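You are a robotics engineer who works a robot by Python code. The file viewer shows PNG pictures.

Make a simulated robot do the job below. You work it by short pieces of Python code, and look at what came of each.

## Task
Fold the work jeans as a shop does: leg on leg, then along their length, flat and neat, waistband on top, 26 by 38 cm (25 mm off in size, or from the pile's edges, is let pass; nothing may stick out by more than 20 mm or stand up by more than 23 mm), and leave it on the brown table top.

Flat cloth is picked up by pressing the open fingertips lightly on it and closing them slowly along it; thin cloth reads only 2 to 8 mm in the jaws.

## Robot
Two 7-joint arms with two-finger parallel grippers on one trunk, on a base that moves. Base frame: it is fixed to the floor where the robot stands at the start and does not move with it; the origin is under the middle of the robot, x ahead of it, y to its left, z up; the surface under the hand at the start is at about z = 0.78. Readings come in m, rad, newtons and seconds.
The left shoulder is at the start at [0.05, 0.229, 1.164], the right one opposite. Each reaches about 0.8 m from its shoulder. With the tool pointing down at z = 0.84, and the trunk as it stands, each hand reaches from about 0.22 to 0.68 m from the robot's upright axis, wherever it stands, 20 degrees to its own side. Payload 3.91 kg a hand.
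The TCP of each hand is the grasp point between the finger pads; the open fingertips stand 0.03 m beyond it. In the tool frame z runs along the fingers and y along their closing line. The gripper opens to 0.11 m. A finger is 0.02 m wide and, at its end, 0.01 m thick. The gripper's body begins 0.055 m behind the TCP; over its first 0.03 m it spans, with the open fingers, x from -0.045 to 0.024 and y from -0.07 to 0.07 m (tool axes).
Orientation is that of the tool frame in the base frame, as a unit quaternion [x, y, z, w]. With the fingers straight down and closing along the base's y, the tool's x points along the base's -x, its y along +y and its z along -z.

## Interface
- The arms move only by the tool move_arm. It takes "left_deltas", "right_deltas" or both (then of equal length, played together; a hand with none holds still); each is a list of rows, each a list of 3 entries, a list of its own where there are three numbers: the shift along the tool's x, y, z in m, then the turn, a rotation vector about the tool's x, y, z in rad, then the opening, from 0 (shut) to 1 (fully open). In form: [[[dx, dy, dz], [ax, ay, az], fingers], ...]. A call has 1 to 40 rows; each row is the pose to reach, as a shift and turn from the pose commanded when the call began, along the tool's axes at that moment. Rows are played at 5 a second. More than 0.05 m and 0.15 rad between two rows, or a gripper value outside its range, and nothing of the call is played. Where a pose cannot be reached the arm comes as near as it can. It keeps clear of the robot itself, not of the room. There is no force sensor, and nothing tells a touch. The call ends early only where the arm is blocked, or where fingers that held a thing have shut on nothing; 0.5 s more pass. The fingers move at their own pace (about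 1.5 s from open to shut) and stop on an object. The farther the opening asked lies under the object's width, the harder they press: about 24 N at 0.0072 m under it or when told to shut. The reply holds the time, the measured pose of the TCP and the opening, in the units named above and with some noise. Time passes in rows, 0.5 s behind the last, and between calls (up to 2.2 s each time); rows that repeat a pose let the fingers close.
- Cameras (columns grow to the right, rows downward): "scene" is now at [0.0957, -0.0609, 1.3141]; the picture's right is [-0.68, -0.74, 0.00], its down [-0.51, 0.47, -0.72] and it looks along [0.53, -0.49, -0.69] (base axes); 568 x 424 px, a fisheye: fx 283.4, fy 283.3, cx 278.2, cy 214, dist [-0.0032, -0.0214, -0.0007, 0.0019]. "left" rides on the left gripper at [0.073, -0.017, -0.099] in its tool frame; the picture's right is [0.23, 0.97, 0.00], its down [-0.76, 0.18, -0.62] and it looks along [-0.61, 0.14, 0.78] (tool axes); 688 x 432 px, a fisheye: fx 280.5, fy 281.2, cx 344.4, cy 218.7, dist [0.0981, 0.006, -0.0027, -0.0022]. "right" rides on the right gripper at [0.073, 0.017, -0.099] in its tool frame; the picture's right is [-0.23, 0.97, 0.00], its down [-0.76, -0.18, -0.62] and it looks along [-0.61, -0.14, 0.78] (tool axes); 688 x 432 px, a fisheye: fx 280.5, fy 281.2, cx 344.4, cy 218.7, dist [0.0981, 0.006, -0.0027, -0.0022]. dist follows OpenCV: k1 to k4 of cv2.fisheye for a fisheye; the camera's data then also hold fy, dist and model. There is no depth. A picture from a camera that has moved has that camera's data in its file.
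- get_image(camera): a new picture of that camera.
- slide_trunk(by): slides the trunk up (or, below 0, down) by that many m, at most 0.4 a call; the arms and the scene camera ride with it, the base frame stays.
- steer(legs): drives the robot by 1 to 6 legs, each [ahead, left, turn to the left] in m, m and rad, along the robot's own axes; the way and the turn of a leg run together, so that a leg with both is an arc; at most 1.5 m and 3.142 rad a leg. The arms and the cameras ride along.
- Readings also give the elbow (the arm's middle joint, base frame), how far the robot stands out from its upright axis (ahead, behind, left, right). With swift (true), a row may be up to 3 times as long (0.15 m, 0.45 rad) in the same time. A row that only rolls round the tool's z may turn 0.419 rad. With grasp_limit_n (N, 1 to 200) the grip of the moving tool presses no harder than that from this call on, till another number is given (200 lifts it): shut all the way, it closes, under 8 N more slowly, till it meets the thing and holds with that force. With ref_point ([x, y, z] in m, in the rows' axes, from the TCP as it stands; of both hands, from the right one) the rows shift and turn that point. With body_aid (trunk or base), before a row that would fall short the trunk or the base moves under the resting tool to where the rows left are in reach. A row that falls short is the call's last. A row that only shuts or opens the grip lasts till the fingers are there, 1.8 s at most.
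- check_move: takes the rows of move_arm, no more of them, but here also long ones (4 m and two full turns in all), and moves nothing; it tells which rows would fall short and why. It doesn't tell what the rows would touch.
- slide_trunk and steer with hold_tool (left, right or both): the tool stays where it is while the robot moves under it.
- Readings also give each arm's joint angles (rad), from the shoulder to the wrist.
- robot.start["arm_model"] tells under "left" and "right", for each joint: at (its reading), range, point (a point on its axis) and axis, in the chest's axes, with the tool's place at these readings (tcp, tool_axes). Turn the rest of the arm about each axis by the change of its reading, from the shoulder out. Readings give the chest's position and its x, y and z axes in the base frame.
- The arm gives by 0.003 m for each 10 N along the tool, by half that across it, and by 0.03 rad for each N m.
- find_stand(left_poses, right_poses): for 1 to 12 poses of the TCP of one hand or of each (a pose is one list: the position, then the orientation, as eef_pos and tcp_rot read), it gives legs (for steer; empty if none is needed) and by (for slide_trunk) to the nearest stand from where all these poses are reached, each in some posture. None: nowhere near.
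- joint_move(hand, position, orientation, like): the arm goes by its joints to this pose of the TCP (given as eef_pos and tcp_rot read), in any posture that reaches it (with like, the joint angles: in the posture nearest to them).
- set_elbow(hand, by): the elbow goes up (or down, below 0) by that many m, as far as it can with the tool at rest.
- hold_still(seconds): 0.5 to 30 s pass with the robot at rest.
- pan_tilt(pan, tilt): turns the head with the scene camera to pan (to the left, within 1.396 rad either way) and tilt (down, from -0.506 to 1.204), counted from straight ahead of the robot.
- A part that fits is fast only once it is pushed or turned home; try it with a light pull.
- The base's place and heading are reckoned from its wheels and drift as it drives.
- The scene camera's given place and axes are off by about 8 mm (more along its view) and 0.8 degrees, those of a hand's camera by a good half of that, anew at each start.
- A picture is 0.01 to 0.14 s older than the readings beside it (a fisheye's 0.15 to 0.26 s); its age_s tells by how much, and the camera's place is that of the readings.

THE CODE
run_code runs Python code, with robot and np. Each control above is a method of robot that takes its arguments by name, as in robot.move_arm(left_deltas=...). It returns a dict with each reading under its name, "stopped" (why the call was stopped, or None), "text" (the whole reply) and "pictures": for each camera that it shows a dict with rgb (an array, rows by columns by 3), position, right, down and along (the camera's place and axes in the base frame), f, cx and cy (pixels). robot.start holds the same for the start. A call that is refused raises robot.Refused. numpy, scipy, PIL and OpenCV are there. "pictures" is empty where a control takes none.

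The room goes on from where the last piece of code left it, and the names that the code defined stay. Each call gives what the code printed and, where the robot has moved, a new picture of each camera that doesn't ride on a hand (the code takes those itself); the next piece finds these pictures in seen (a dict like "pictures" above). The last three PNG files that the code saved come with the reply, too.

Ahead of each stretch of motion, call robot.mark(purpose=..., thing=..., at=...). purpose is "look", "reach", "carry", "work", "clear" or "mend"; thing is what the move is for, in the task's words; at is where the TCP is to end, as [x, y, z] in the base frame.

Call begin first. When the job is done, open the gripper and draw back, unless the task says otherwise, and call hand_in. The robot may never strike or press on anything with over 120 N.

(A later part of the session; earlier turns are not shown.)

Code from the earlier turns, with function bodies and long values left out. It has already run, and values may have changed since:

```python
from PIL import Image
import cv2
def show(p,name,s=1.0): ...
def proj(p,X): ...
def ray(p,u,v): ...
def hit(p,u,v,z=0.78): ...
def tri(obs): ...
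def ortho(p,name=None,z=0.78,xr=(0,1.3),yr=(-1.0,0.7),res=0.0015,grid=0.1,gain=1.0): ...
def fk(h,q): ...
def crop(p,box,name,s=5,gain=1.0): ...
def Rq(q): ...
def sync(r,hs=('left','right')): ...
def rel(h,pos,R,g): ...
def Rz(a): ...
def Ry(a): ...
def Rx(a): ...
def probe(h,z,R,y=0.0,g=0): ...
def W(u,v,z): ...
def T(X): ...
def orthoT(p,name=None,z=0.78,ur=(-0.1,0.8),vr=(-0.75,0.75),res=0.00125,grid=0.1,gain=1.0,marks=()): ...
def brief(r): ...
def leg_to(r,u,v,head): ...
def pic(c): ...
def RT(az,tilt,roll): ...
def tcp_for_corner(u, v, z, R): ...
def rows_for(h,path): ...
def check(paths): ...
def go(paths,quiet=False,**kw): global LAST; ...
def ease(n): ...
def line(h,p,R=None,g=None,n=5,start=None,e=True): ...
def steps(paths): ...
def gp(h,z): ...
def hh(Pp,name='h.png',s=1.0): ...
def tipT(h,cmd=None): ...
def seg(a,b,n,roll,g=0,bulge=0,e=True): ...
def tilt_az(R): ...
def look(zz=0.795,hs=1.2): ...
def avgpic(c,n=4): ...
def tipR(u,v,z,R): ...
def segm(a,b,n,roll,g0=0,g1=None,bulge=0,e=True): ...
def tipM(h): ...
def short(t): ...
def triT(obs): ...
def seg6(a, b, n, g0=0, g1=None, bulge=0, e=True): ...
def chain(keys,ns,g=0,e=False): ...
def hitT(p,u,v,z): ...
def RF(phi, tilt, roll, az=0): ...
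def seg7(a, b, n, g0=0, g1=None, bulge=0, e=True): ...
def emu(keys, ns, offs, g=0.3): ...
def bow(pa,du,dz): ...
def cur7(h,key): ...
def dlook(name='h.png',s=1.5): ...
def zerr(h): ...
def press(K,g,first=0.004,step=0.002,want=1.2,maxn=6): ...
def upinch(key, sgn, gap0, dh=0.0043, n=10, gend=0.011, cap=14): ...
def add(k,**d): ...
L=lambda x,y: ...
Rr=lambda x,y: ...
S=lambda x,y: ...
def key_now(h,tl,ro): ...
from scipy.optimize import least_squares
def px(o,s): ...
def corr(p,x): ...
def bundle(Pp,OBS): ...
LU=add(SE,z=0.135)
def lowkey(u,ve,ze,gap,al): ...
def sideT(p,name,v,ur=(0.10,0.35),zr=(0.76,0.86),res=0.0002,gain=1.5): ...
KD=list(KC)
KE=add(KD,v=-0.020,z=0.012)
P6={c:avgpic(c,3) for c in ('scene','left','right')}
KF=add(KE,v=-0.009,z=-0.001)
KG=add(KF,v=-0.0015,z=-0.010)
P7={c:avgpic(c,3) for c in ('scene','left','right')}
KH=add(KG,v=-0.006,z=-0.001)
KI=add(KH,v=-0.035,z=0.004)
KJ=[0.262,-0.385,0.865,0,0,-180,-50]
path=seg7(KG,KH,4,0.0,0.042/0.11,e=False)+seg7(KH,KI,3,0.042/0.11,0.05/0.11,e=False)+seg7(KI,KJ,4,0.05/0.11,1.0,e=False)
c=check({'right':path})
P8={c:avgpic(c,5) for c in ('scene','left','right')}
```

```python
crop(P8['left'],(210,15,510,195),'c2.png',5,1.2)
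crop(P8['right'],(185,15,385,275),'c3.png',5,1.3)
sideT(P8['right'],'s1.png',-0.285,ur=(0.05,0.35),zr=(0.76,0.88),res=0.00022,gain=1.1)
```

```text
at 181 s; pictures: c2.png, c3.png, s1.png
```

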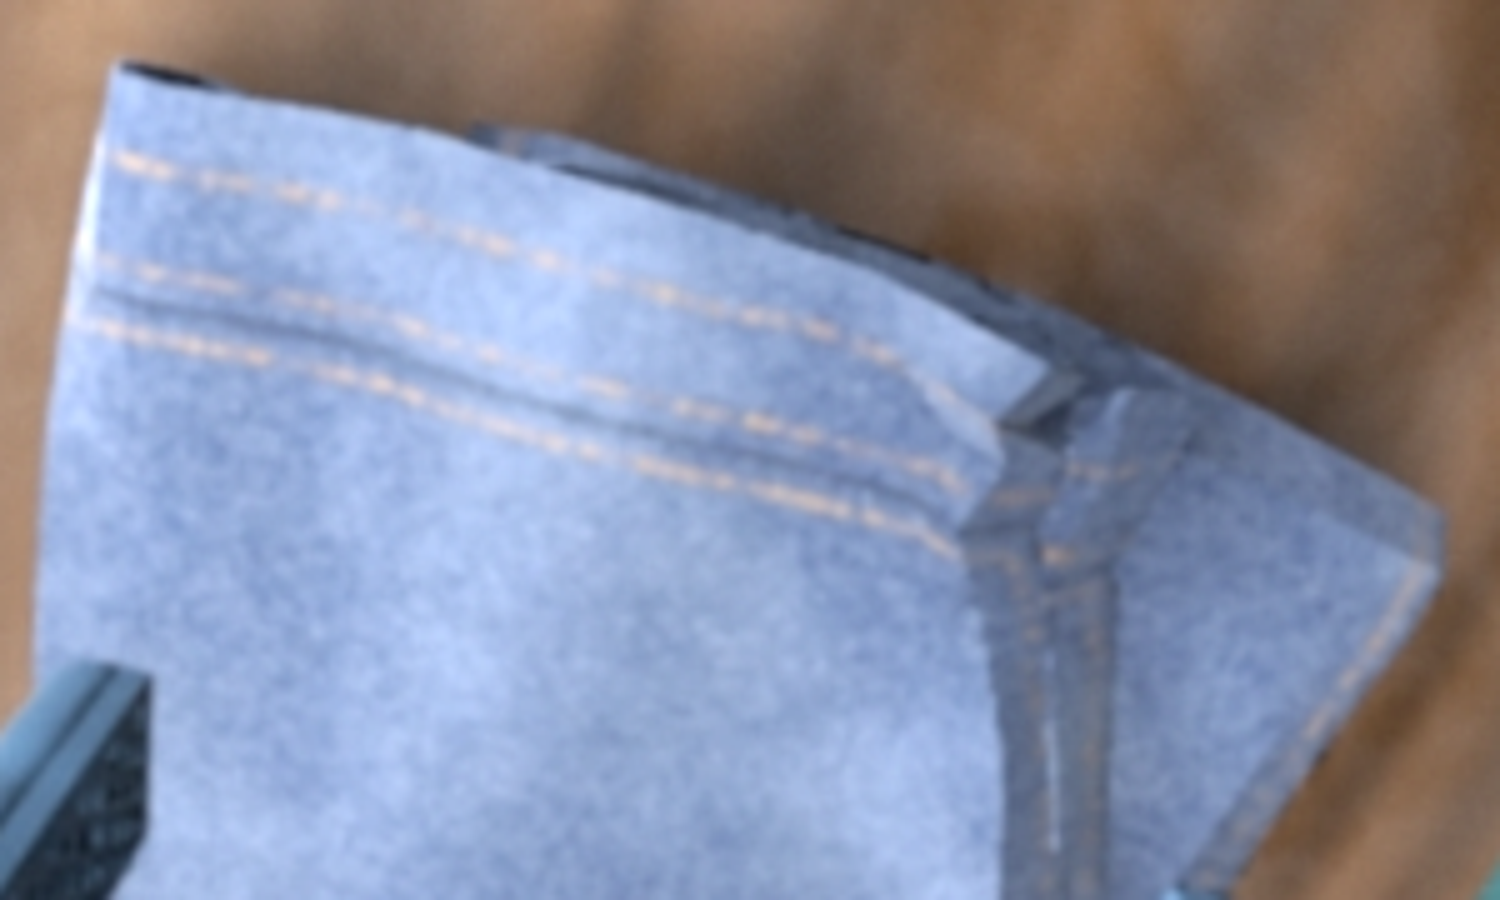

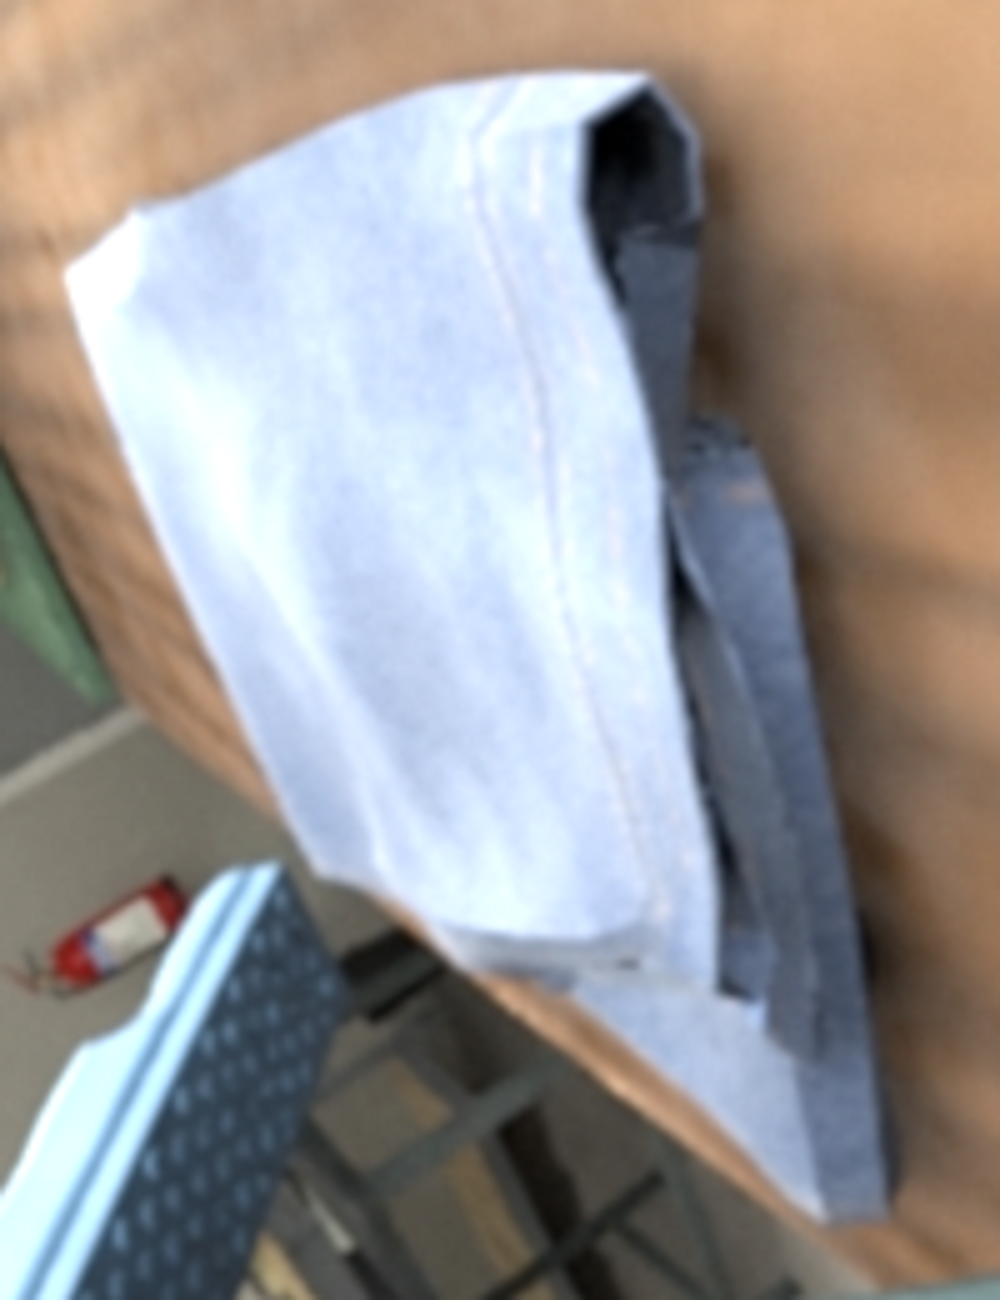

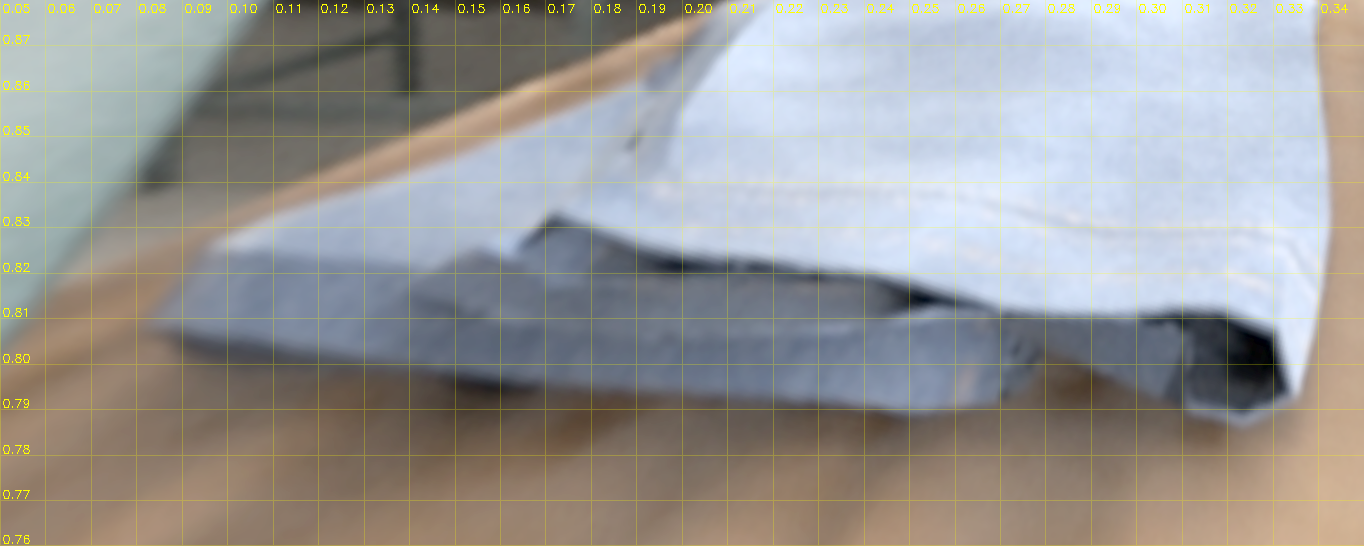

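```python
S_=px((80,185),6);L_=px((210,15),5);R_=px((185,15),5)
OBS={
'far waist corner':dict(scene=S_(1205,90),left=L_(118,64),right=R_(650,78)),
'hemfold near':dict(left=L_(1445,512),right=R_(890,1215)),
'hemfold near top':dict(left=L_(1435,572),right=R_(822,1218)),
'kink':dict(scene=S_(1150,394),left=L_(997,425),right=R_(672,975)),
'band near tip':dict(scene=S_(1186,410),left=L_(1050,368),right=R_(717,990)),
'inner band near':dict(scene=S_(1188,528),left=L_(1200,405),right=R_(818,1062)),
'near left':dict(scene=S_(108,640),right=R_(320,876)),
'far left':dict(scene=S_(318,97),right=R_(66,275)),
'seam pt':dict(scene=S_(1075,412),left=L_(958,535),right=R_(645,918)),
'far kink':dict(scene=S_(565,78),right=R_(134,208)),
'stitch loop':dict(left=L_(510,145),right=R_(742,493)),
'band far bend':dict(left=L_(122,76),right=R_(588,125)),
}
Q8=bundle(P8,OBS)
orthoT(Q8['scene'],'o2.png',z=0.812,ur=(0.02,0.38),vr=(-0.34,0.14),res=0.0004,grid=0.02,gain=1.6)
orthoT(Q8['right'],'o3.png',z=0.812,ur=(0.02,0.38),vr=(-0.34,0.14),res=0.0004,grid=0.02,gain=1.2)
```

```text
far waist corner     [ 0.333 -0.293  0.796] [1.9, 0.3, 0.6]
hemfold near         [ 0.068 -0.274  0.8  ] [0.1, 0.1]
hemfold near top     [ 0.073 -0.265  0.815] [0.1, 0.2]
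kink                 [ 0.171 -0.27   0.832] [0.5, 1.6, 2.1]
band near tip        [ 0.166 -0.28   0.829] [0.5, 0.2, 0.4]
inner band near      [ 0.132 -0.28   0.811] [0.8, 0.6, 0.6]
near left            [0.068 0.081 0.822] [0.8, 0.9]
far left             [0.334 0.085 0.81 ] [0.4, 0.3]
seam pt              [ 0.17  -0.247  0.824] [0.7, 0.5, 0.5]
far kink             [ 0.344 -0.028  0.807] [0.7, 0.4]
stitch loop          [ 0.262 -0.29   0.798] [0.5, 0.5]
band far bend        [ 0.328 -0.292  0.808] [0.4, 0.3]
[[-0.0006 -0.0017 -0.0082 -0.0014 -0.0013 -0.0014]
 [-0.0005 -0.005   0.0035  0.0016 -0.0003  0.0025]
 [-0.0004  0.0067 -0.001  -0.001   0.0008 -0.0018]]
at 181 s; pictures: o2.png, o3.png
```

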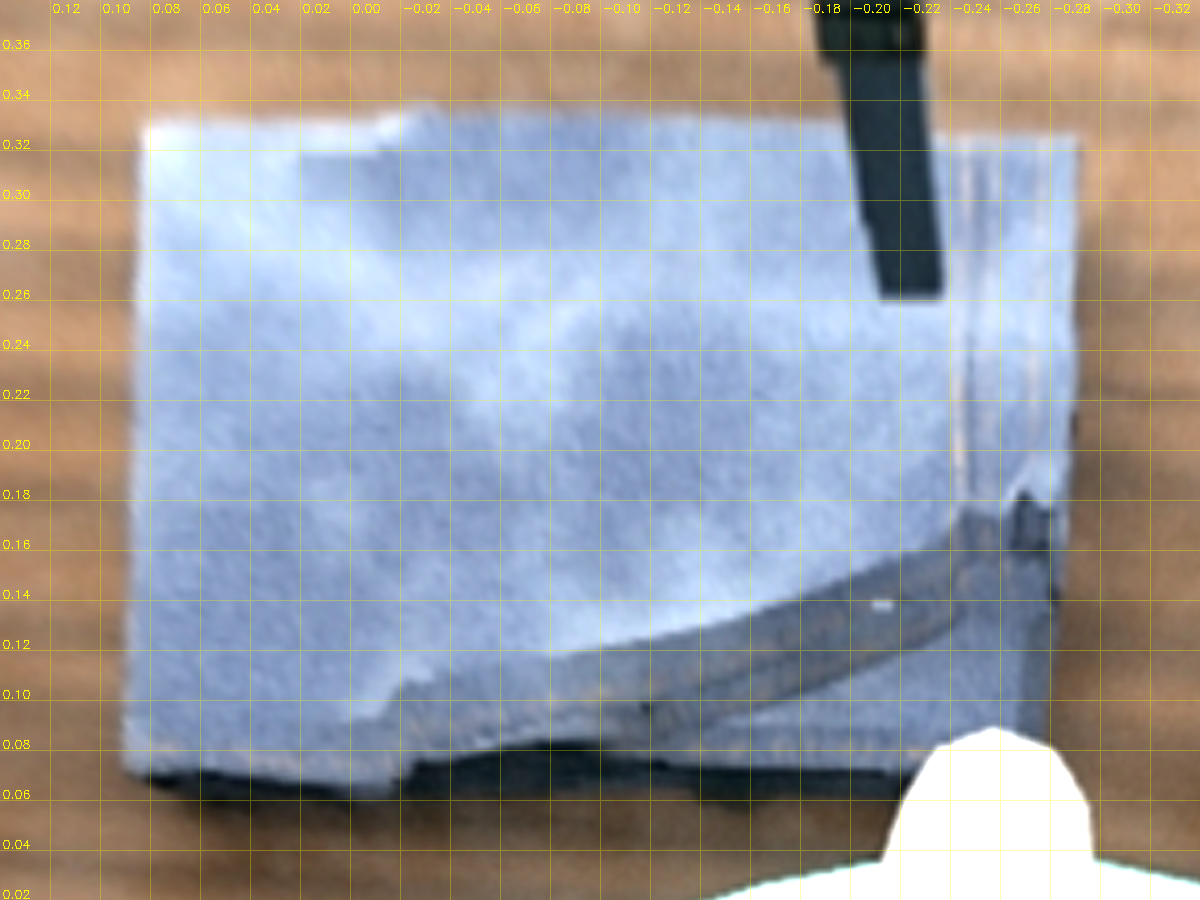

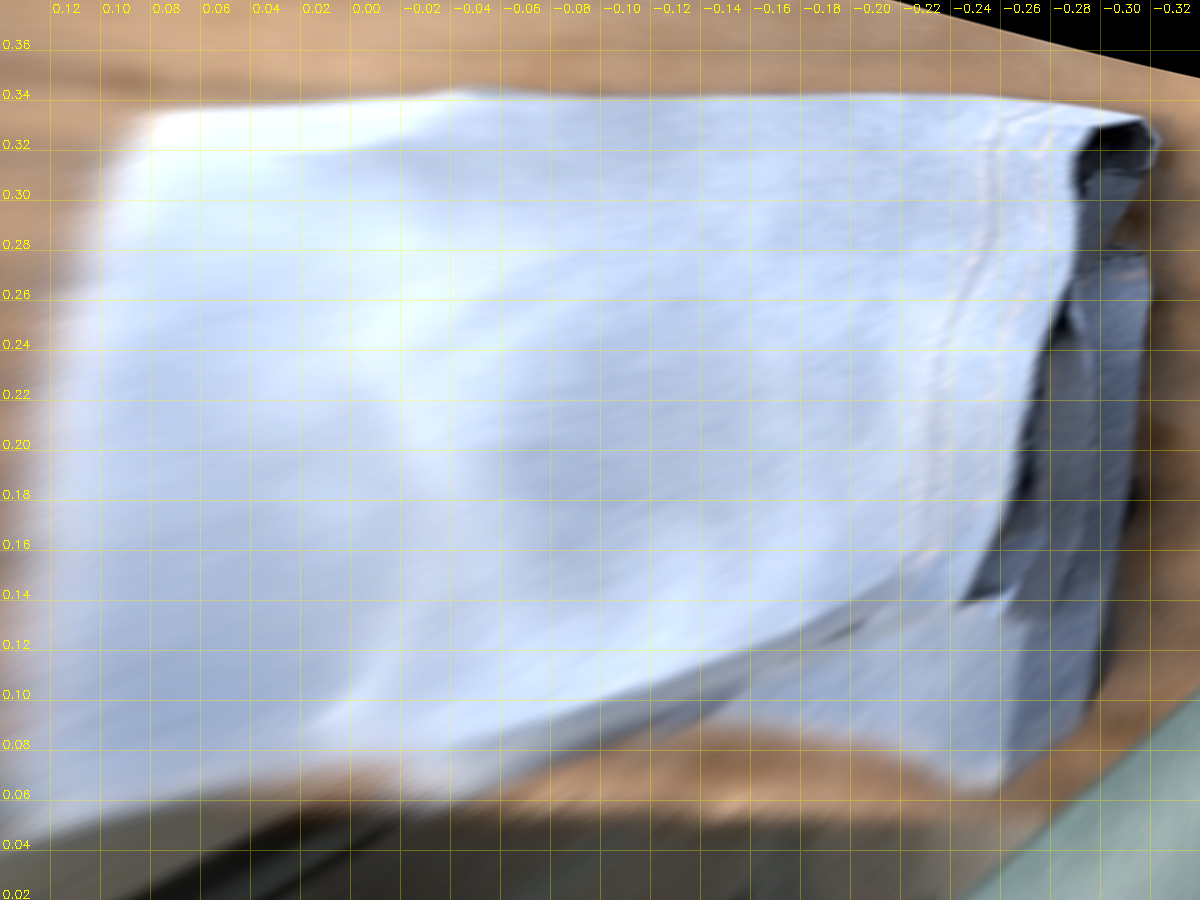

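```python
PL_a=avgpic('left',12)
LV=[0.125,-0.228,0.99,0,0,90,0]
path=seg7(LU,LV,6,1.0)
steps({'left':path})
c=check({'left':path});print(c)
if c.startswith('every'):
    robot.mark(purpose='clear',thing='work jeans',at=[float(x) for x in path[-1][0]])
    r=go({'left':path})
PL_b=avgpic('left',12)
crop(PL_b,(150,0,550,300),'c2.png',3,1.2)
from scipy.ndimage import gaussian_filter as gf
def sweep(pa,pb,ur=(0.04,0.36),vr=(-0.32,0.11),res=0.001,zs=np.arange(0.775,0.85,0.001),w=6):
    sc=[]
    for z in zs:
        ab=[]
        for p in (pa,pb):
            im=orthoT(p,None,z=z,ur=ur,vr=vr,res=res,grid=0).astype('f4').mean(2)
            ab.append(gf(im,0.8)-gf(im,4))
        a,b=ab
        sc.append(gf(a*b,w)/np.sqrt(gf(a*a,w)*gf(b*b,w)+1e-6))
    sc=np.array(sc);return zs[sc.argmax(0)],sc.max(0)
H,Cf=sweep(PL_a,PL_b)
col=cv2.applyColorMap(np.clip((H-0.78)/0.06*255,0,255).astype('u1'),cv2.COLORMAP_JET)[...,::-1].copy()
col[Cf<0.45]=0
Image.fromarray(col).resize((col.shape[1]*3,col.shape[0]*3),Image.NEAREST).save('hm.png')
np.set_printoptions(linewidth=220)
print('v',np.round(0.11-0.001*np.arange(10,430,20),2))
for i in range(15,310,20): print('%.3f'%(0.36-0.001*i),' '.join('%3d'%round((H[i,j]-0.78)*1e3) if Cf[i,j]>0.45 else '  .' for j in range(10,430,20)))
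```

```text
left 6 0.0225 0.0
every row is in reach
t=182.7 stop=None base=[0.1572, -0.1907, -0.461]
 left T=[ 0.1244 -0.228   1.0208] g=0.1101 q=[ 1.71  0.46 -1.48  1.96 -1.4   1.66 -0.04]
 right T=[ 0.2614 -0.4076  0.8844] g=0.1094 q=[ 1.02  0.77 -1.14  1.47 -1.17  1.1   0.4 ]
 chest [-0.245 -0.275  1.138]
  err left [-0.6  0.   0.8] [-0.001 -0.002  0.001] g 0.1101
v [ 0.1   0.08  0.06  0.04  0.02  0.   -0.02 -0.04 -0.06 -0.08 -0.1  -0.12 -0.14 -0.16 -0.18 -0.2  -0.22 -0.24 -0.26 -0.28 -0.3 ]
0.345   .   .   .   .   .   .   .   .   3  16   .   .   .  -4  -5  -5  -5  -5  -5  -4   .
0.325  12  51  62   .   .   .  10   .   .   .   .  47  59   .  -4  -2   0   3  -1   2   .
0.305   .   .   .   .   .   .  -5   .   .  42  -1  -2  -1  -3   0   0   2   8   9  10   .
0.285   .   .   .   .   .   .   .   .   .   .   .   1   2   2   2   3   3   7   9  12   .
0.265   .   .   .   .   .   .   .   .   .   .   .   3   6   7   7   7   7  11  12  15   .
0.245   .   .  57  62   .  12  15   .   .   .   .   .   9  10  12   9  11  17  17  19   .
0.225   .   .   .   .   .  12  15  17  18  14  12  10   9  10  12  10  12  18  18  23   .
0.205   .   .   .   .   .  10  13  16  17  15  13  11  10  10  12  10  12  18  19  24   .
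0.185  -3   .   .   .   4   8  10  14  17  16  12  10  10  10  11  11  14  19  20  22  62
0.165   .   .   .   .   3   8   9  10  15  14  12  10  10  11  12  14  16  21  25  29  -5
0.145   .   .   .   .   2   6   8  11  14  14  12  11  11  14  20  19  17  14  19  21  46
0.125   .   .   .   .   3   7  12  15  15  15  15  21  20  19  20  18   8   8  12  43  -5
0.105  16   .   .   .   3  15  18  20  22  24  22  21  18  11   4   3   3   9  11  17  -5
0.085   .   .   .   .   7  14  14  17  19  18  12  11   .  26   6  10  12  13  13   3   .
0.065   .   .   .   0   3   5   9  14  16  15  -1  -4   .   .   3   7   8  11  11  -5   .
at 183 s; pictures: scene, c2.png, hm.png
```

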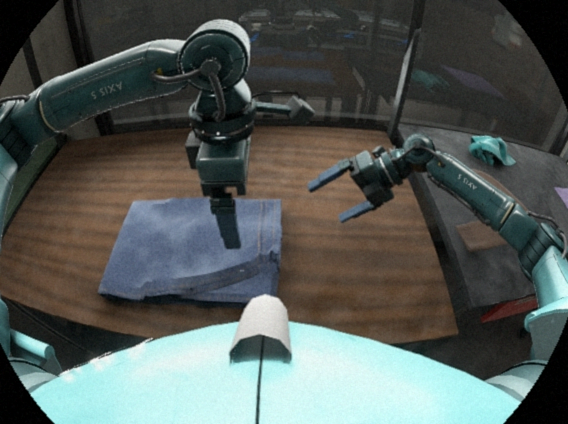

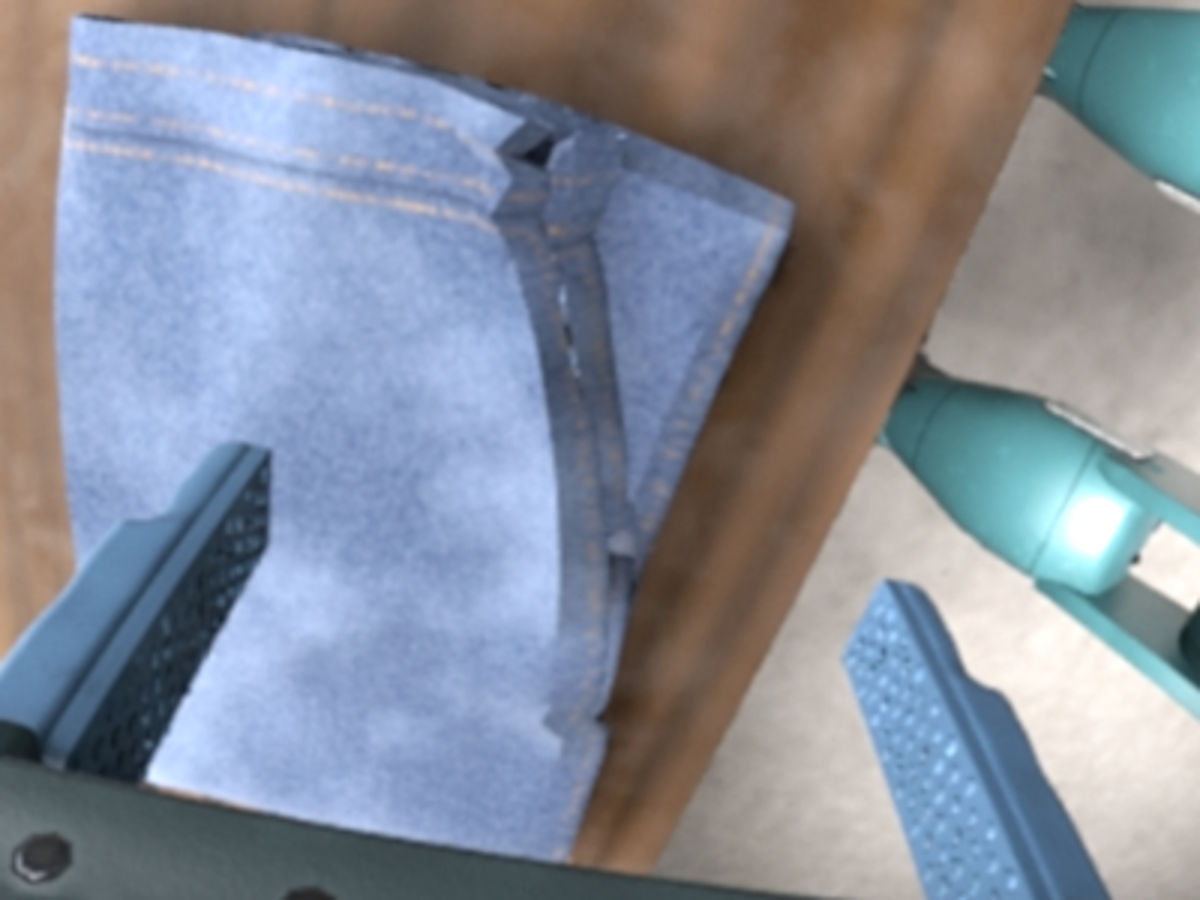

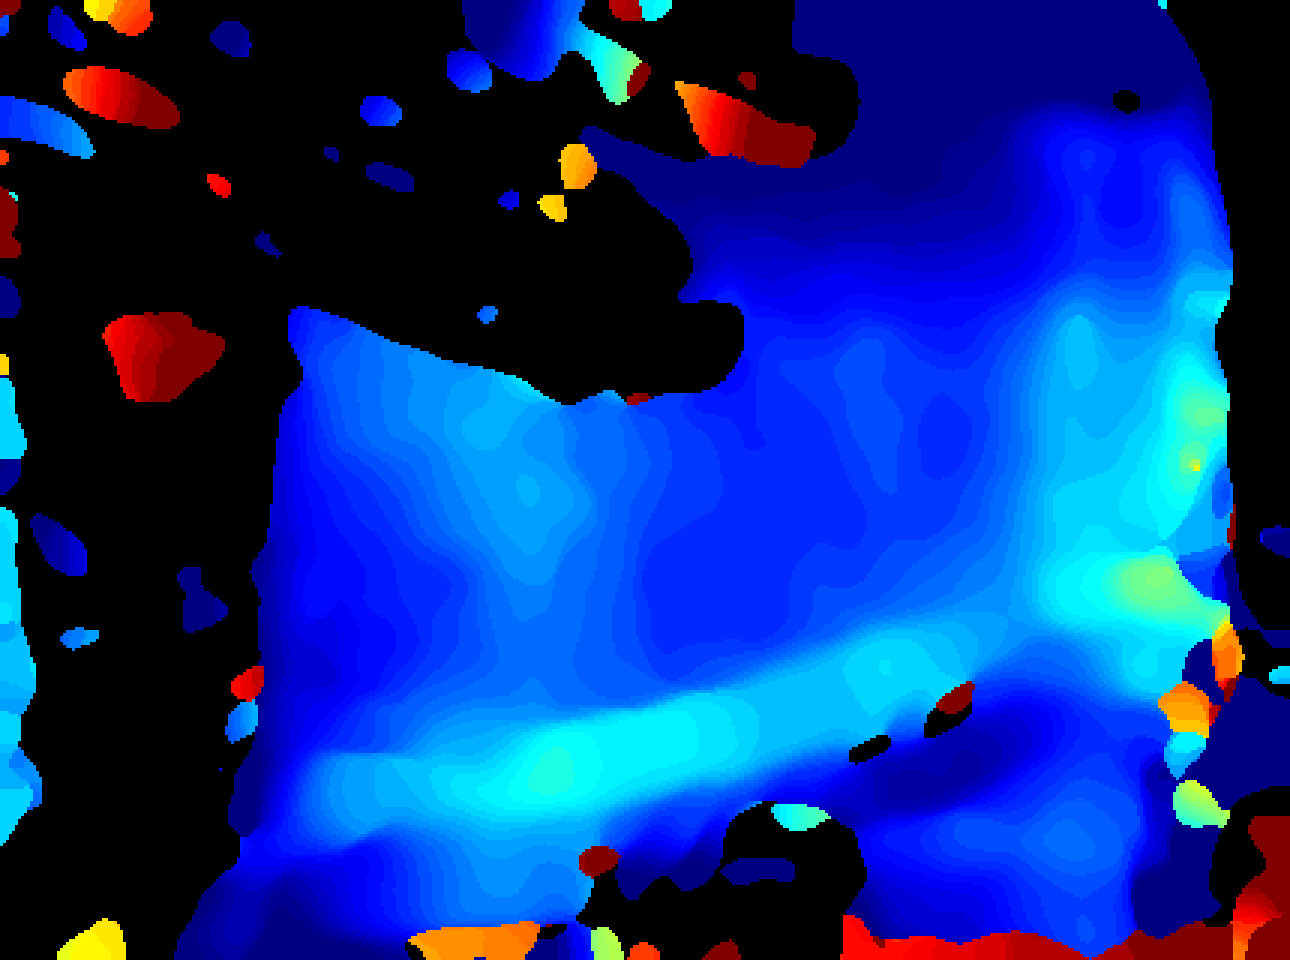

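```python
PR=avgpic('right',16);PS=avgpic('scene',16)
def zoom(p,X,half,s,gam=0.8,gain=1.0):
    uv=proj(p,X)[0];x,y=int(round(uv[0])),int(round(uv[1]))
    a=p['rgb'].astype('f4')
    a=a+0.9*(a-gf(a,(1.0,1.0,0)))
    a=np.clip(a,0,255)
    im=Image.fromarray(np.clip(255*(a/255)**gam*gain,0,255).astype('u1')).crop((x-half,y-half,x+half,y+half))
    print((x-half,y-half),s)
    return np.array(im.resize((2*half*s,2*half*s),Image.LANCZOS))
Xk=W(0.16,-0.268,0.825)
z1=zoom(PL_a,Xk,35,10,1.0,1.35);z2=zoom(PL_b,Xk,35,10,1.0,1.35);z3=zoom(PR,Xk,35,10,0.9,1.3);z4=zoom(PS,Xk,25,14,1.0,2.0)
Image.fromarray(np.vstack([np.hstack([z1,z2]),np.hstack([z3,z4])])).save('z.png')
```

```text
(383, 68) 10
(283, 16) 10
(292, 177) 10
(248, 232) 14
at 183 s; pictures: z.png
```

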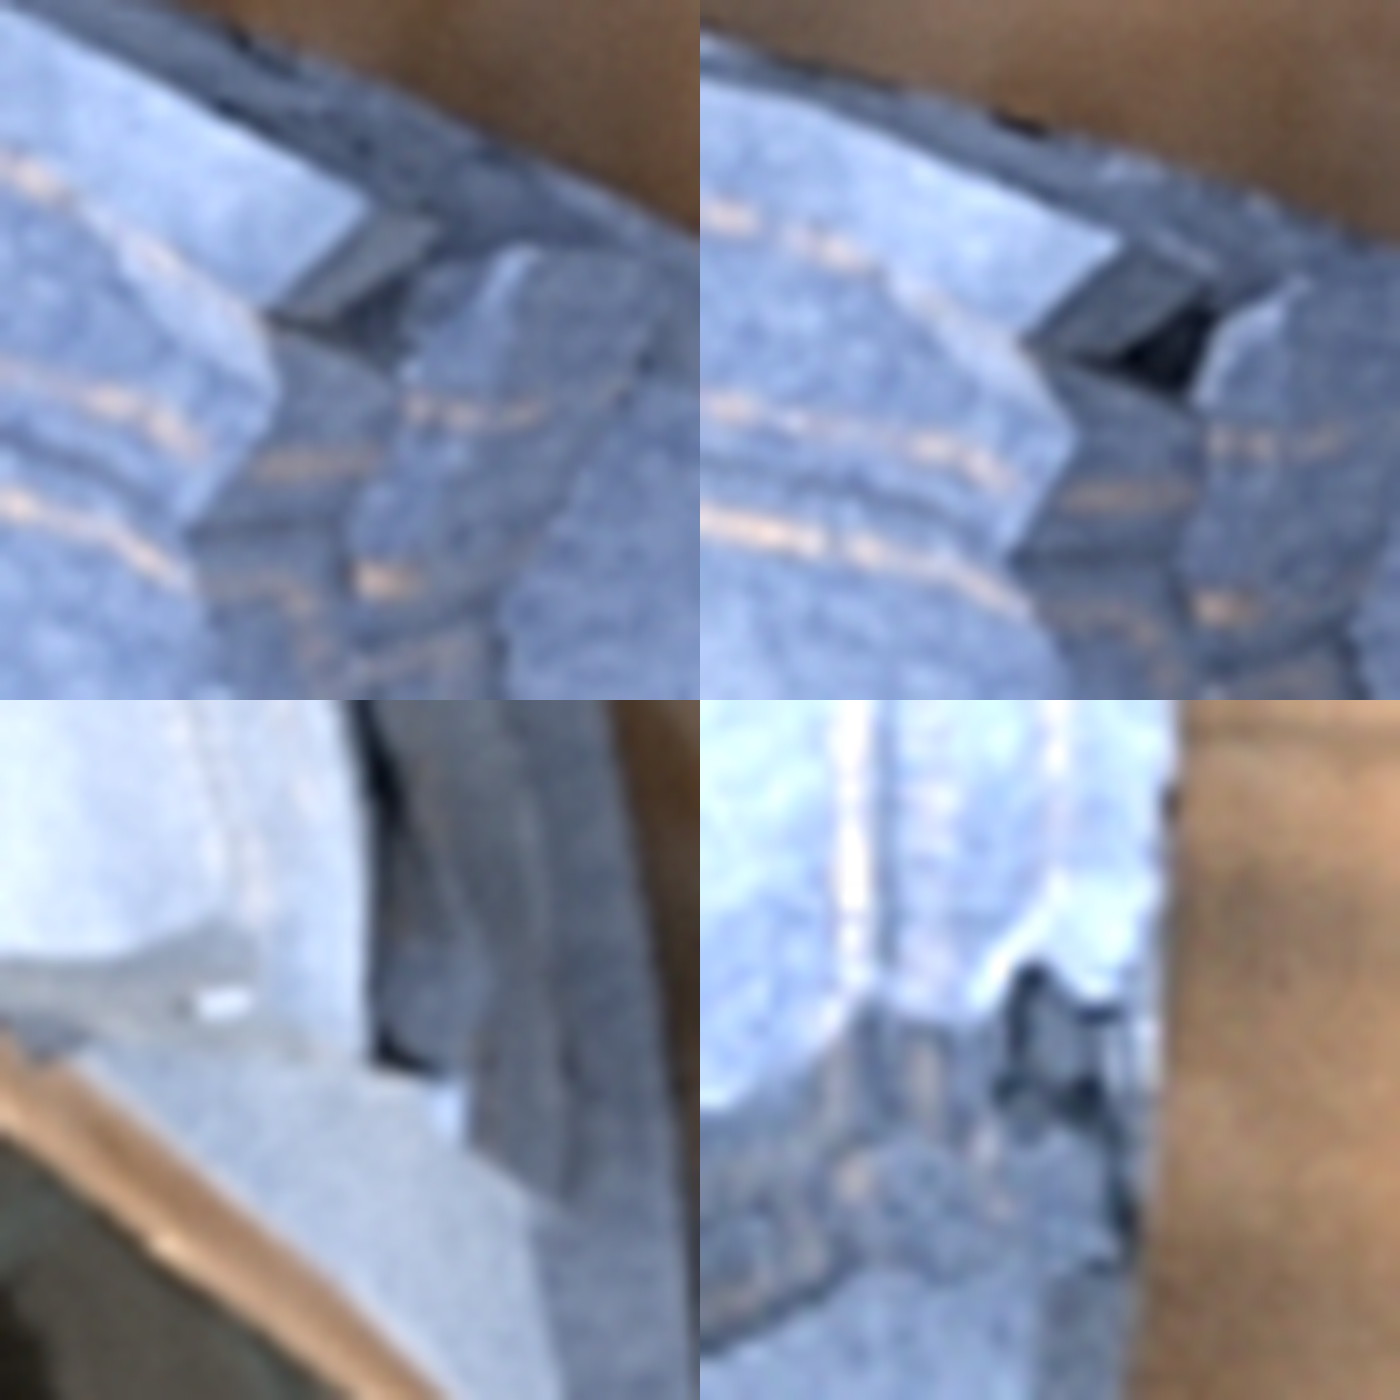

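```python
from scipy.ndimage import map_coordinates
res=0.001;ur=(-0.02,0.46);vr=(-0.32,0.06)
def og(p,z): return orthoT(p,None,z=z,ur=ur,vr=vr,res=res,grid=0).astype('f4')
def bp(im,a,b): im=im.mean(2);return gf(im,a)-gf(im,b)
def match(z,cells,lo,hi,half,rad=7):
    A=bp(og(PL_a,z),lo,hi);B=bp(og(PL_b,z),lo,hi);out=[]
    for u,v in cells:
        i=int(round((ur[1]-u)/res));j=int(round((vr[1]-v)/res))
        if min(i,j)<half+rad or i+half+rad>=A.shape[0] or j+half+rad>=A.shape[1]: continue
        m=cv2.matchTemplate(B[i-half-rad:i+half+rad+1,j-half-rad:j+half+rad+1],A[i-half:i+half+1,j-half:j+half+1],cv2.TM_CCOEFF_NORMED)
        y,x=np.unravel_index(m.argmax(),m.shape)
        if y in(0,2*rad) or x in(0,2*rad): continue
        dy=(m[y-1,x]-m[y+1,x])/(2*(m[y-1,x]-2*m[y,x]+m[y+1,x]));dx=(m[y,x-1]-m[y,x+1])/(2*(m[y,x-1]-2*m[y,x]+m[y,x+1]))
        u0=ur[1]-i*res;v0=vr[1]-j*res
        out.append((u0,v0,m.max(),-(y+dy-rad)*res,-(x+dx-rad)*res,proj(PL_a,W(u0,v0,z))[0],proj(PL_b,W(u0-(y+dy-rad)*res,v0-(x+dx-rad)*res,z))[0]))
    return out
Mp=match(0.792,[(u,v) for u in np.arange(0.13,0.31,0.02) for v in np.arange(-0.26,0.0,0.02)],0.8,4,8)
Mp=[m for m in Mp if m[2]>0.7]
print(len(Mp));print(np.round([[m[0],m[1],m[2],m[3]*1e3,m[4]*1e3] for m in Mp[::6]],3))
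ia=og(PL_a,0.76);ib=og(PL_b,0.76)
Image.fromarray(np.clip(np.hstack([ia,ib])*1.3,0,255).astype('u1')).resize((ia.shape[1]*4,ia.shape[0]*2)).save('t.png')
print(T(PL_a['position']),T(PL_b['position']))
pb2=avgpic('left',2);print(T(pb2['position']),np.round(pb2['along']-PL_b['along'],4), np.round(PL_a['along']-P8['left']['along'],4),np.round(PL_a['along']-PL_b['along'],4))
```

```text
94
[[ 0.13  -0.24   0.906 -1.025 -0.771]
 [ 0.13  -0.1    0.964  0.015 -0.693]
 [ 0.15  -0.22   0.955  1.835 -1.108]
 [ 0.15  -0.1    0.91  -0.379 -0.445]
 [ 0.17  -0.24   0.949  2.275 -1.146]
 [ 0.17  -0.12   0.984 -0.906 -0.202]
 [ 0.19  -0.26   0.965  2.395 -1.112]
 [ 0.19  -0.14   0.952 -0.786 -0.49 ]
 [ 0.19  -0.02   0.886 -0.67  -0.471]
 [ 0.21  -0.16   0.965 -0.861 -0.156]
 [ 0.21  -0.04   0.882  1.382 -1.706]
 [ 0.23  -0.18   0.934 -0.22  -0.642]
 [ 0.25  -0.26   0.966  0.95  -0.907]
 [ 0.25  -0.14   0.759 -1.051 -0.879]
 [ 0.27  -0.16   0.95  -2.138  0.303]
 [ 0.29  -0.18   0.959 -3.079  0.746]]
[ 0.23489452 -0.31549364  1.0619    ] [ 0.14111214 -0.30084622  1.1193    ]
[ 0.14111214 -0.30084622  1.1193    ] [0. 0. 0.] [0. 0. 0.] [-0.0007  0.0003  0.0001]
at 183 s; pictures: t.png
```

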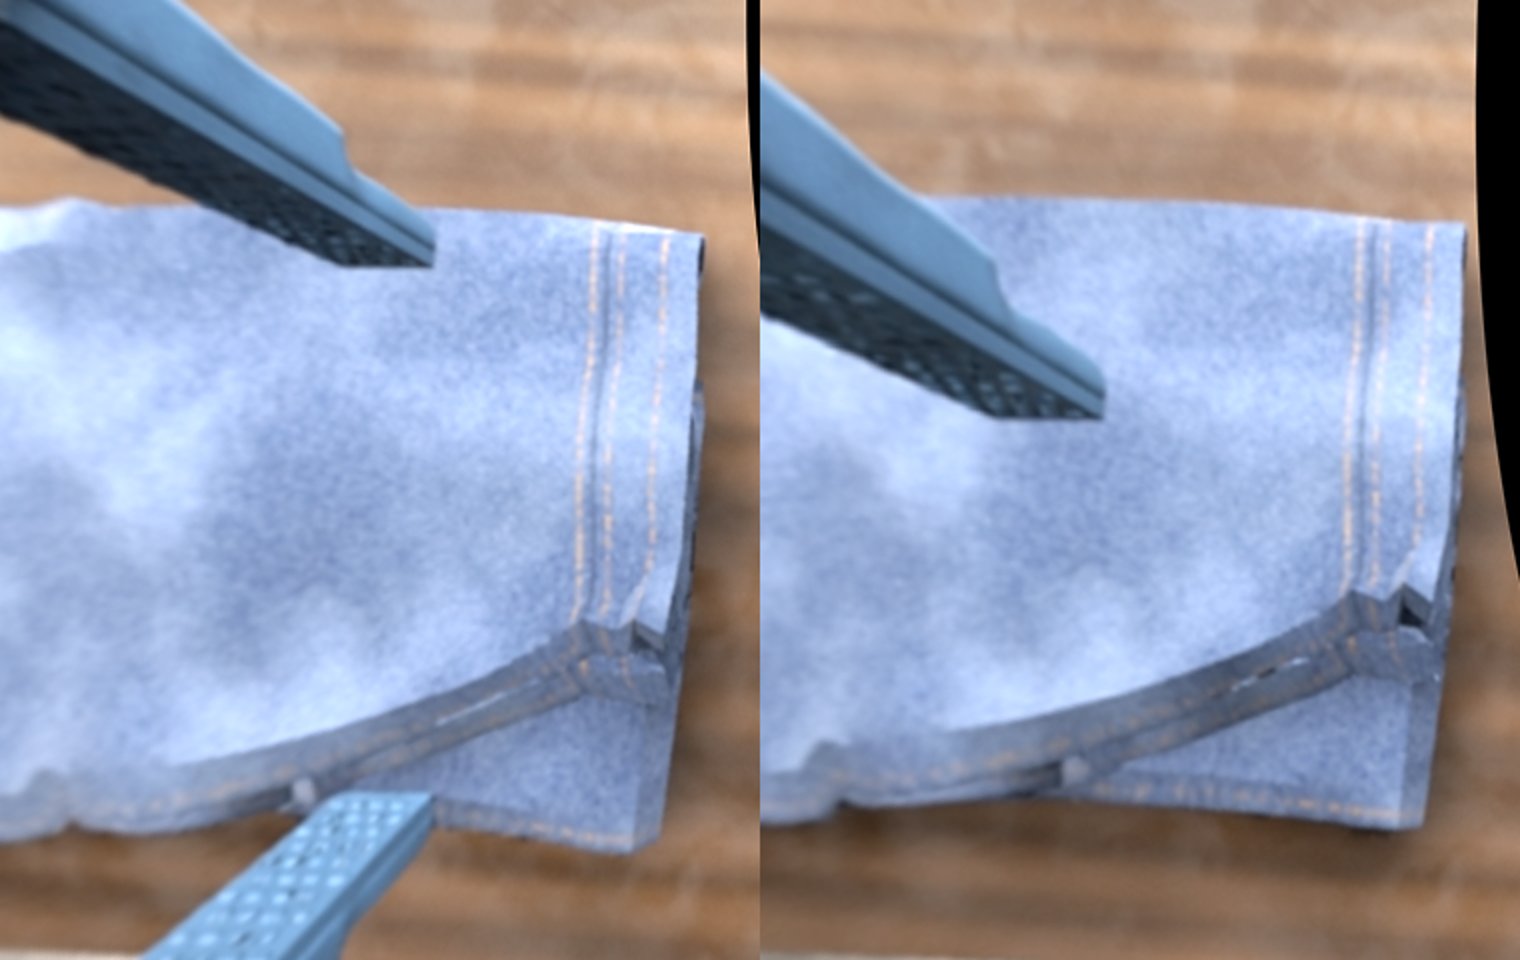

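```python
cells=[(u,v) for u in (0.385,0.40,0.42) for v in np.arange(-0.28,-0.13,0.025)]+[(u,v) for u in (0.015,0.025) for v in (-0.28,-0.26,-0.24,-0.22)]
Mt=match(0.76,cells,1.2,8,16,rad=8)
for m in Mt: print(np.round([m[0],m[1],m[2],m[3]*1e3,m[4]*1e3],3),triT([(PL_a,*m[5]),(PL_b,*m[6])]))
# the table's front edge in both pictures, as u at several plane heights
for z in (0.75,0.76,0.77,0.78):
    row=[]
    for p in (PL_a,PL_b):
        im=orthoT(p,None,z=z,ur=(-0.05,0.05),vr=(-0.3,0.0),res=0.0005,grid=0).astype('f4')
        s=gf(im[...,2],(1,6));d=np.diff(s,axis=0)
        row.append([round(0.05-0.0005*(d[20:,j].argmax()+20.5),4) for j in (470,400,560)])
    print(z,row)
```

```text
[ 0.385 -0.255  0.969 -0.949 -0.445] (array([ 0.3862, -0.2547,  0.7571]), array([0.0004, 0.0004]))
[ 0.385 -0.23   0.962 -0.462 -0.037] (array([ 0.3858, -0.2296,  0.7583]), array([0.0001, 0.0001]))
[ 0.385 -0.205  0.945 -0.426 -0.032] (array([ 0.3856, -0.2046,  0.7586]), array([0.0001, 0.0001]))
[ 0.385 -0.18   0.896  0.277 -0.229] (array([ 0.3841, -0.1808,  0.7618]), array([0., 0.]))
[ 0.385 -0.155  0.914 -1.001 -0.92 ] (array([ 0.3849, -0.1552,  0.7594]), array([0.0006, 0.0006]))
[ 0.4   -0.255  0.981 -1.019 -0.386] (array([ 0.4016, -0.2546,  0.7567]), array([0.0004, 0.0004]))
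[ 0.4   -0.23   0.971 -0.876 -0.314] (array([ 0.4012, -0.2295,  0.7575]), array([0.0003, 0.0003]))
[ 0.4   -0.205  0.979 -0.992  0.151] (array([ 0.4022, -0.2036,  0.7557]), array([0.0002, 0.0002]))
[ 0.4   -0.18   0.981 -1.039 -0.64 ] (array([ 0.4005, -0.1797,  0.7584]), array([0.0005, 0.0005]))
[ 0.4   -0.155  0.965 -1.321 -0.786] (array([ 0.4006, -0.1545,  0.7581]), array([0.0006, 0.0006]))
[ 0.4   -0.13   0.896 -0.721 -0.134] (array([ 0.4008, -0.129 ,  0.7581]), array([0.0002, 0.0002]))
[ 0.42  -0.255  0.993 -0.978 -0.449] (array([ 0.4215, -0.2548,  0.7571]), array([0.0004, 0.0004]))
[ 0.42  -0.23   0.991 -1.235 -0.265] (array([ 0.4223, -0.2291,  0.7558]), array([0.0004, 0.0004]))
[ 0.42  -0.205  0.992 -1.038 -0.087] (array([ 0.422 , -0.2039,  0.7563]), array([0.0003, 0.0003]))
[ 0.42  -0.18   0.992 -1.087 -0.584] (array([ 0.4207, -0.1796,  0.7583]), array([0.0005, 0.0005]))
[ 0.42  -0.155  0.988 -1.162 -0.562] (array([ 0.4208, -0.1544,  0.7581]), array([0.0005, 0.0005]))
[ 0.42  -0.13   0.991 -1.428 -0.172] (array([ 0.4221, -0.1279,  0.756 ]), array([0.0004, 0.0004]))
[ 0.015 -0.28   0.99   0.669 -1.097] (array([ 0.0165, -0.2807,  0.7623]), array([0.0005, 0.0005]))
[ 0.015 -0.26   0.903  0.444  0.065] (array([ 0.0158, -0.2601,  0.7612]), array([0.0001, 0.0001]))
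[ 0.015 -0.24   0.912 -0.558 -1.079] (array([ 0.0142, -0.2403,  0.7591]), array([0.0006, 0.0006]))
[ 0.015 -0.22   0.946 -0.311 -1.573] (array([ 0.0148, -0.2208,  0.76  ]), array([0.0008, 0.0008]))
[ 0.025 -0.28   0.955  0.455 -1.076] (array([ 0.0261, -0.2807,  0.7617]), array([0.0005, 0.0005]))
[ 0.025 -0.22   0.606 -3.851  0.618] (array([ 0.0177, -0.2168,  0.7496]), array([0.0002, 0.0002]))
0.75 [[np.float64(-0.0378), np.float64(-0.0368), np.float64(-0.0402)], [np.float64(-0.0348), np.float64(-0.0353), np.float64(-0.0358)]]
0.76 [[np.float64(-0.0292), np.float64(-0.0277), np.float64(-0.0312)], [np.float64(-0.0302), np.float64(-0.0302), np.float64(-0.0308)]]
0.77 [[np.float64(-0.0438), np.float64(-0.0188), np.float64(-0.0222)], [np.float64(-0.0252), np.float64(-0.0442), np.float64(-0.0257)]]
0.78 [[np.float64(-0.0342), np.float64(-0.0098), np.float64(-0.0132)], [np.float64(-0.0208), np.float64(-0.0387), np.float64(-0.0213)]]
at 183 s; pictures: none, as the robot has not moved
```

```python
Mt2=[m for m in Mt if m[2]>0.94]
def tri2(pa,pb,a,b): return tri([(pa,*a),(pb,*b)])
def f(x):
    pb=corr(PL_b,x);r=list(x[:3]/0.01)+list(x[3:]/0.006)
    for m in Mp[::2]:
        X,e=tri2(PL_a,pb,m[5],m[6]);r+=list((proj(PL_a,X)[0]-m[5])/0.2)
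    for m in Mt2:
        X=hit(PL_a,*m[5],0.78);r+=list((proj(pb,X)[0]-m[6])/0.4)
    return np.array(r)
s=least_squares(f,np.zeros(6),x_scale=0.01,loss='soft_l1');print(np.round(s.x,4),np.sqrt(np.mean(s.fun**2)))
PB=corr(PL_b,s.x)
Za=px((383,68),10);Zb=lambda x,y:px((283,16),10)(x-700,y)
for n,a,b in [('A',(368,205),(1120,240)),('B',(262,322),(1025,348)),('C',(440,228),(1205,290)),('F',(278,385),(1075,435)),('E',(188,535),(1005,558)),('G',(525,252),(1300,285)),('st',(378,582),(1215,607))]:
    print(n,triT([(PL_a,*Za(*a)),(PB,*Zb(*b))]))
H,Cf=sweep(PL_a,PB,zs=np.arange(0.785,0.845,0.0005),w=3.5)
print('v    ',' '.join('%4d'%round(1e3*(0.11-0.001*j)) for j in range(90,410,15)))
for i in range(30,300,15): print('%.3f'%(0.36-0.001*i),' '.join('%4d'%round((H[i,j]-0.78)*1e3) if Cf[i,j]>0.6 else '   .' for j in range(90,410,15)))
ok=Cf[30:290,90:395]>0.75
print(np.round((np.percentile(H[30:290,90:395][ok],[10,25,50,75,90,99])-0.78)*1e3,1))
```

```text
[-0.0039 -0.0046 -0.0029  0.0034 -0.0014 -0.0034] 0.3723702415146923
A (array([ 0.1618, -0.2802,  0.8208]), array([0.0002, 0.0002]))
B (array([ 0.1685, -0.2687,  0.8248]), array([0.0001, 0.0001]))
C (array([ 0.1529, -0.2778,  0.8133]), array([0.001, 0.001]))
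F (array([ 0.1626, -0.261 ,  0.8149]), array([0.0007, 0.0007]))
E (array([ 0.167 , -0.2474,  0.8194]), array([0.0001, 0.0001]))
G (array([ 0.1441, -0.2791,  0.8122]), array([0.0002, 0.0002]))
st (array([ 0.1454, -0.2453,  0.8102]), array([0.0001, 0.0001]))
v       20    5  -10  -25  -40  -55  -70  -85 -100 -115 -130 -145 -160 -175 -190 -205 -220 -235 -250 -265 -280 -295
0.330    .   15    .    .    .    .   30   29    .   48    .    .   15    .   15   15   14   15   14   11   16    .
0.315    .   17    .    .   29    .    .    .   18   13   60    .    .    .   16   18   19   21   24   24   25    .
0.300    .    .    .   32   10    .    .    .   58   17   17   16   16   17   18   18   19   21   24   25   26    .
0.285    .    6    .    .    .    .    .   53    .    .   19   19   19   19   19   20   20   22   23   25   26   22
0.270    .    .    .    .   37    .    .    .    .    .    8   22   21   22   22   22   23   23   25   27   27   27
0.255    .   35   26   26    .    .   32    .    .    .   48    .   25   25   25   24   24   27   30   31   30   35
0.240    .    .   29   30   32   33    .   44    .    .    .   25   27   27   28   27   27   29   32   33   33   18
0.225    .    .   28   29   32   33   34   34   31   28   27   26   26   27   28   27   27   30   33   34   35   39
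0.210    .    .   27   29   30   32   34   33   30   29   27   27   26   27   28   27   27   30   33   34   36   34
0.195   22    .   25   27   28   31   33   33   32   29   27   27   27   26   27   27   27   31   33   35   36   20
0.180    .    .   25   25   27   29   31   33   30   29   27   26   26   27   27   28   29   31   34   37   39    5
0.165   37    .   25   24   26   27   30   31   30   28   27   27   27   27   29   30   31   33   37   41   42    .
0.150    .    .   23   24   26   28   30   31   29   29   27   27   28   31   36   36   34   30   30   34    .    5
0.135    .   17   24   26   27   30   31   32   31   30   30   33   36   36   37   36   26   25   26   29   56    5
0.120   39    .   25   28   30   34   35   37   40   39   39   38   35   30   56   22   20   22   25   26   15    5
0.105    5   18   29   34   35   37   38   40   39   35   30   29   26   25   21   19   23   26   28   27   18    5
0.090    .   12   29   30   30   33   36   35   35   29   28    .    .    .   26   26   28   28   29   27    5    .
0.075   15   23   21   24   27   31   33   32   35   17    .    8    7    .   20   23   24   26   28   27    5    5
[20.  25.  27.5 32.  35.  41.5]
at 183 s; pictures: none, as the robot has not moved
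```

```python
RZ=[0.14,-0.49,0.97,0,6,-180,-18]
path=seg7(KJ,RZ,8,1.0)
steps({'right':path})
c=check({'right':path});print(c)
if c.startswith('every'):
    robot.mark(purpose='clear',thing='work jeans',at=[float(x) for x in path[-1][0]])
    r=go({'right':path})
P9={c:avgpic(c,5) for c in ('scene','left','right')}
hh(P9,'h.png',1.5)
crop(P9['scene'],(80,185,300,315),'c1.png',6,1.7)
orthoT(P9['right'],'o3.png',z=0.81,ur=(0.02,0.38),vr=(-0.34,0.14),res=0.0004,grid=0.02,gain=1.2)
```

```text
right 8 0.0298 0.088
every row is in reach
t=184.8 stop=None base=[0.1572, -0.1907, -0.461]
 left T=[ 0.1249 -0.2282  1.0204] g=0.1101 q=[ 1.71  0.45 -1.48  1.96 -1.4   1.66 -0.04]
 right T=[ 0.1364 -0.4994  0.9985] g=0.1094 q=[ 1.33  1.19 -1.15  2.17 -1.44  1.46  0.98]
 chest [-0.245 -0.275  1.138]
  err right [-0.5 -0.1  0.1] [-0.001 -0.004 -0.003] g 0.1094
at 185 s; pictures: scene, h.png, c1.png, o3.png
```

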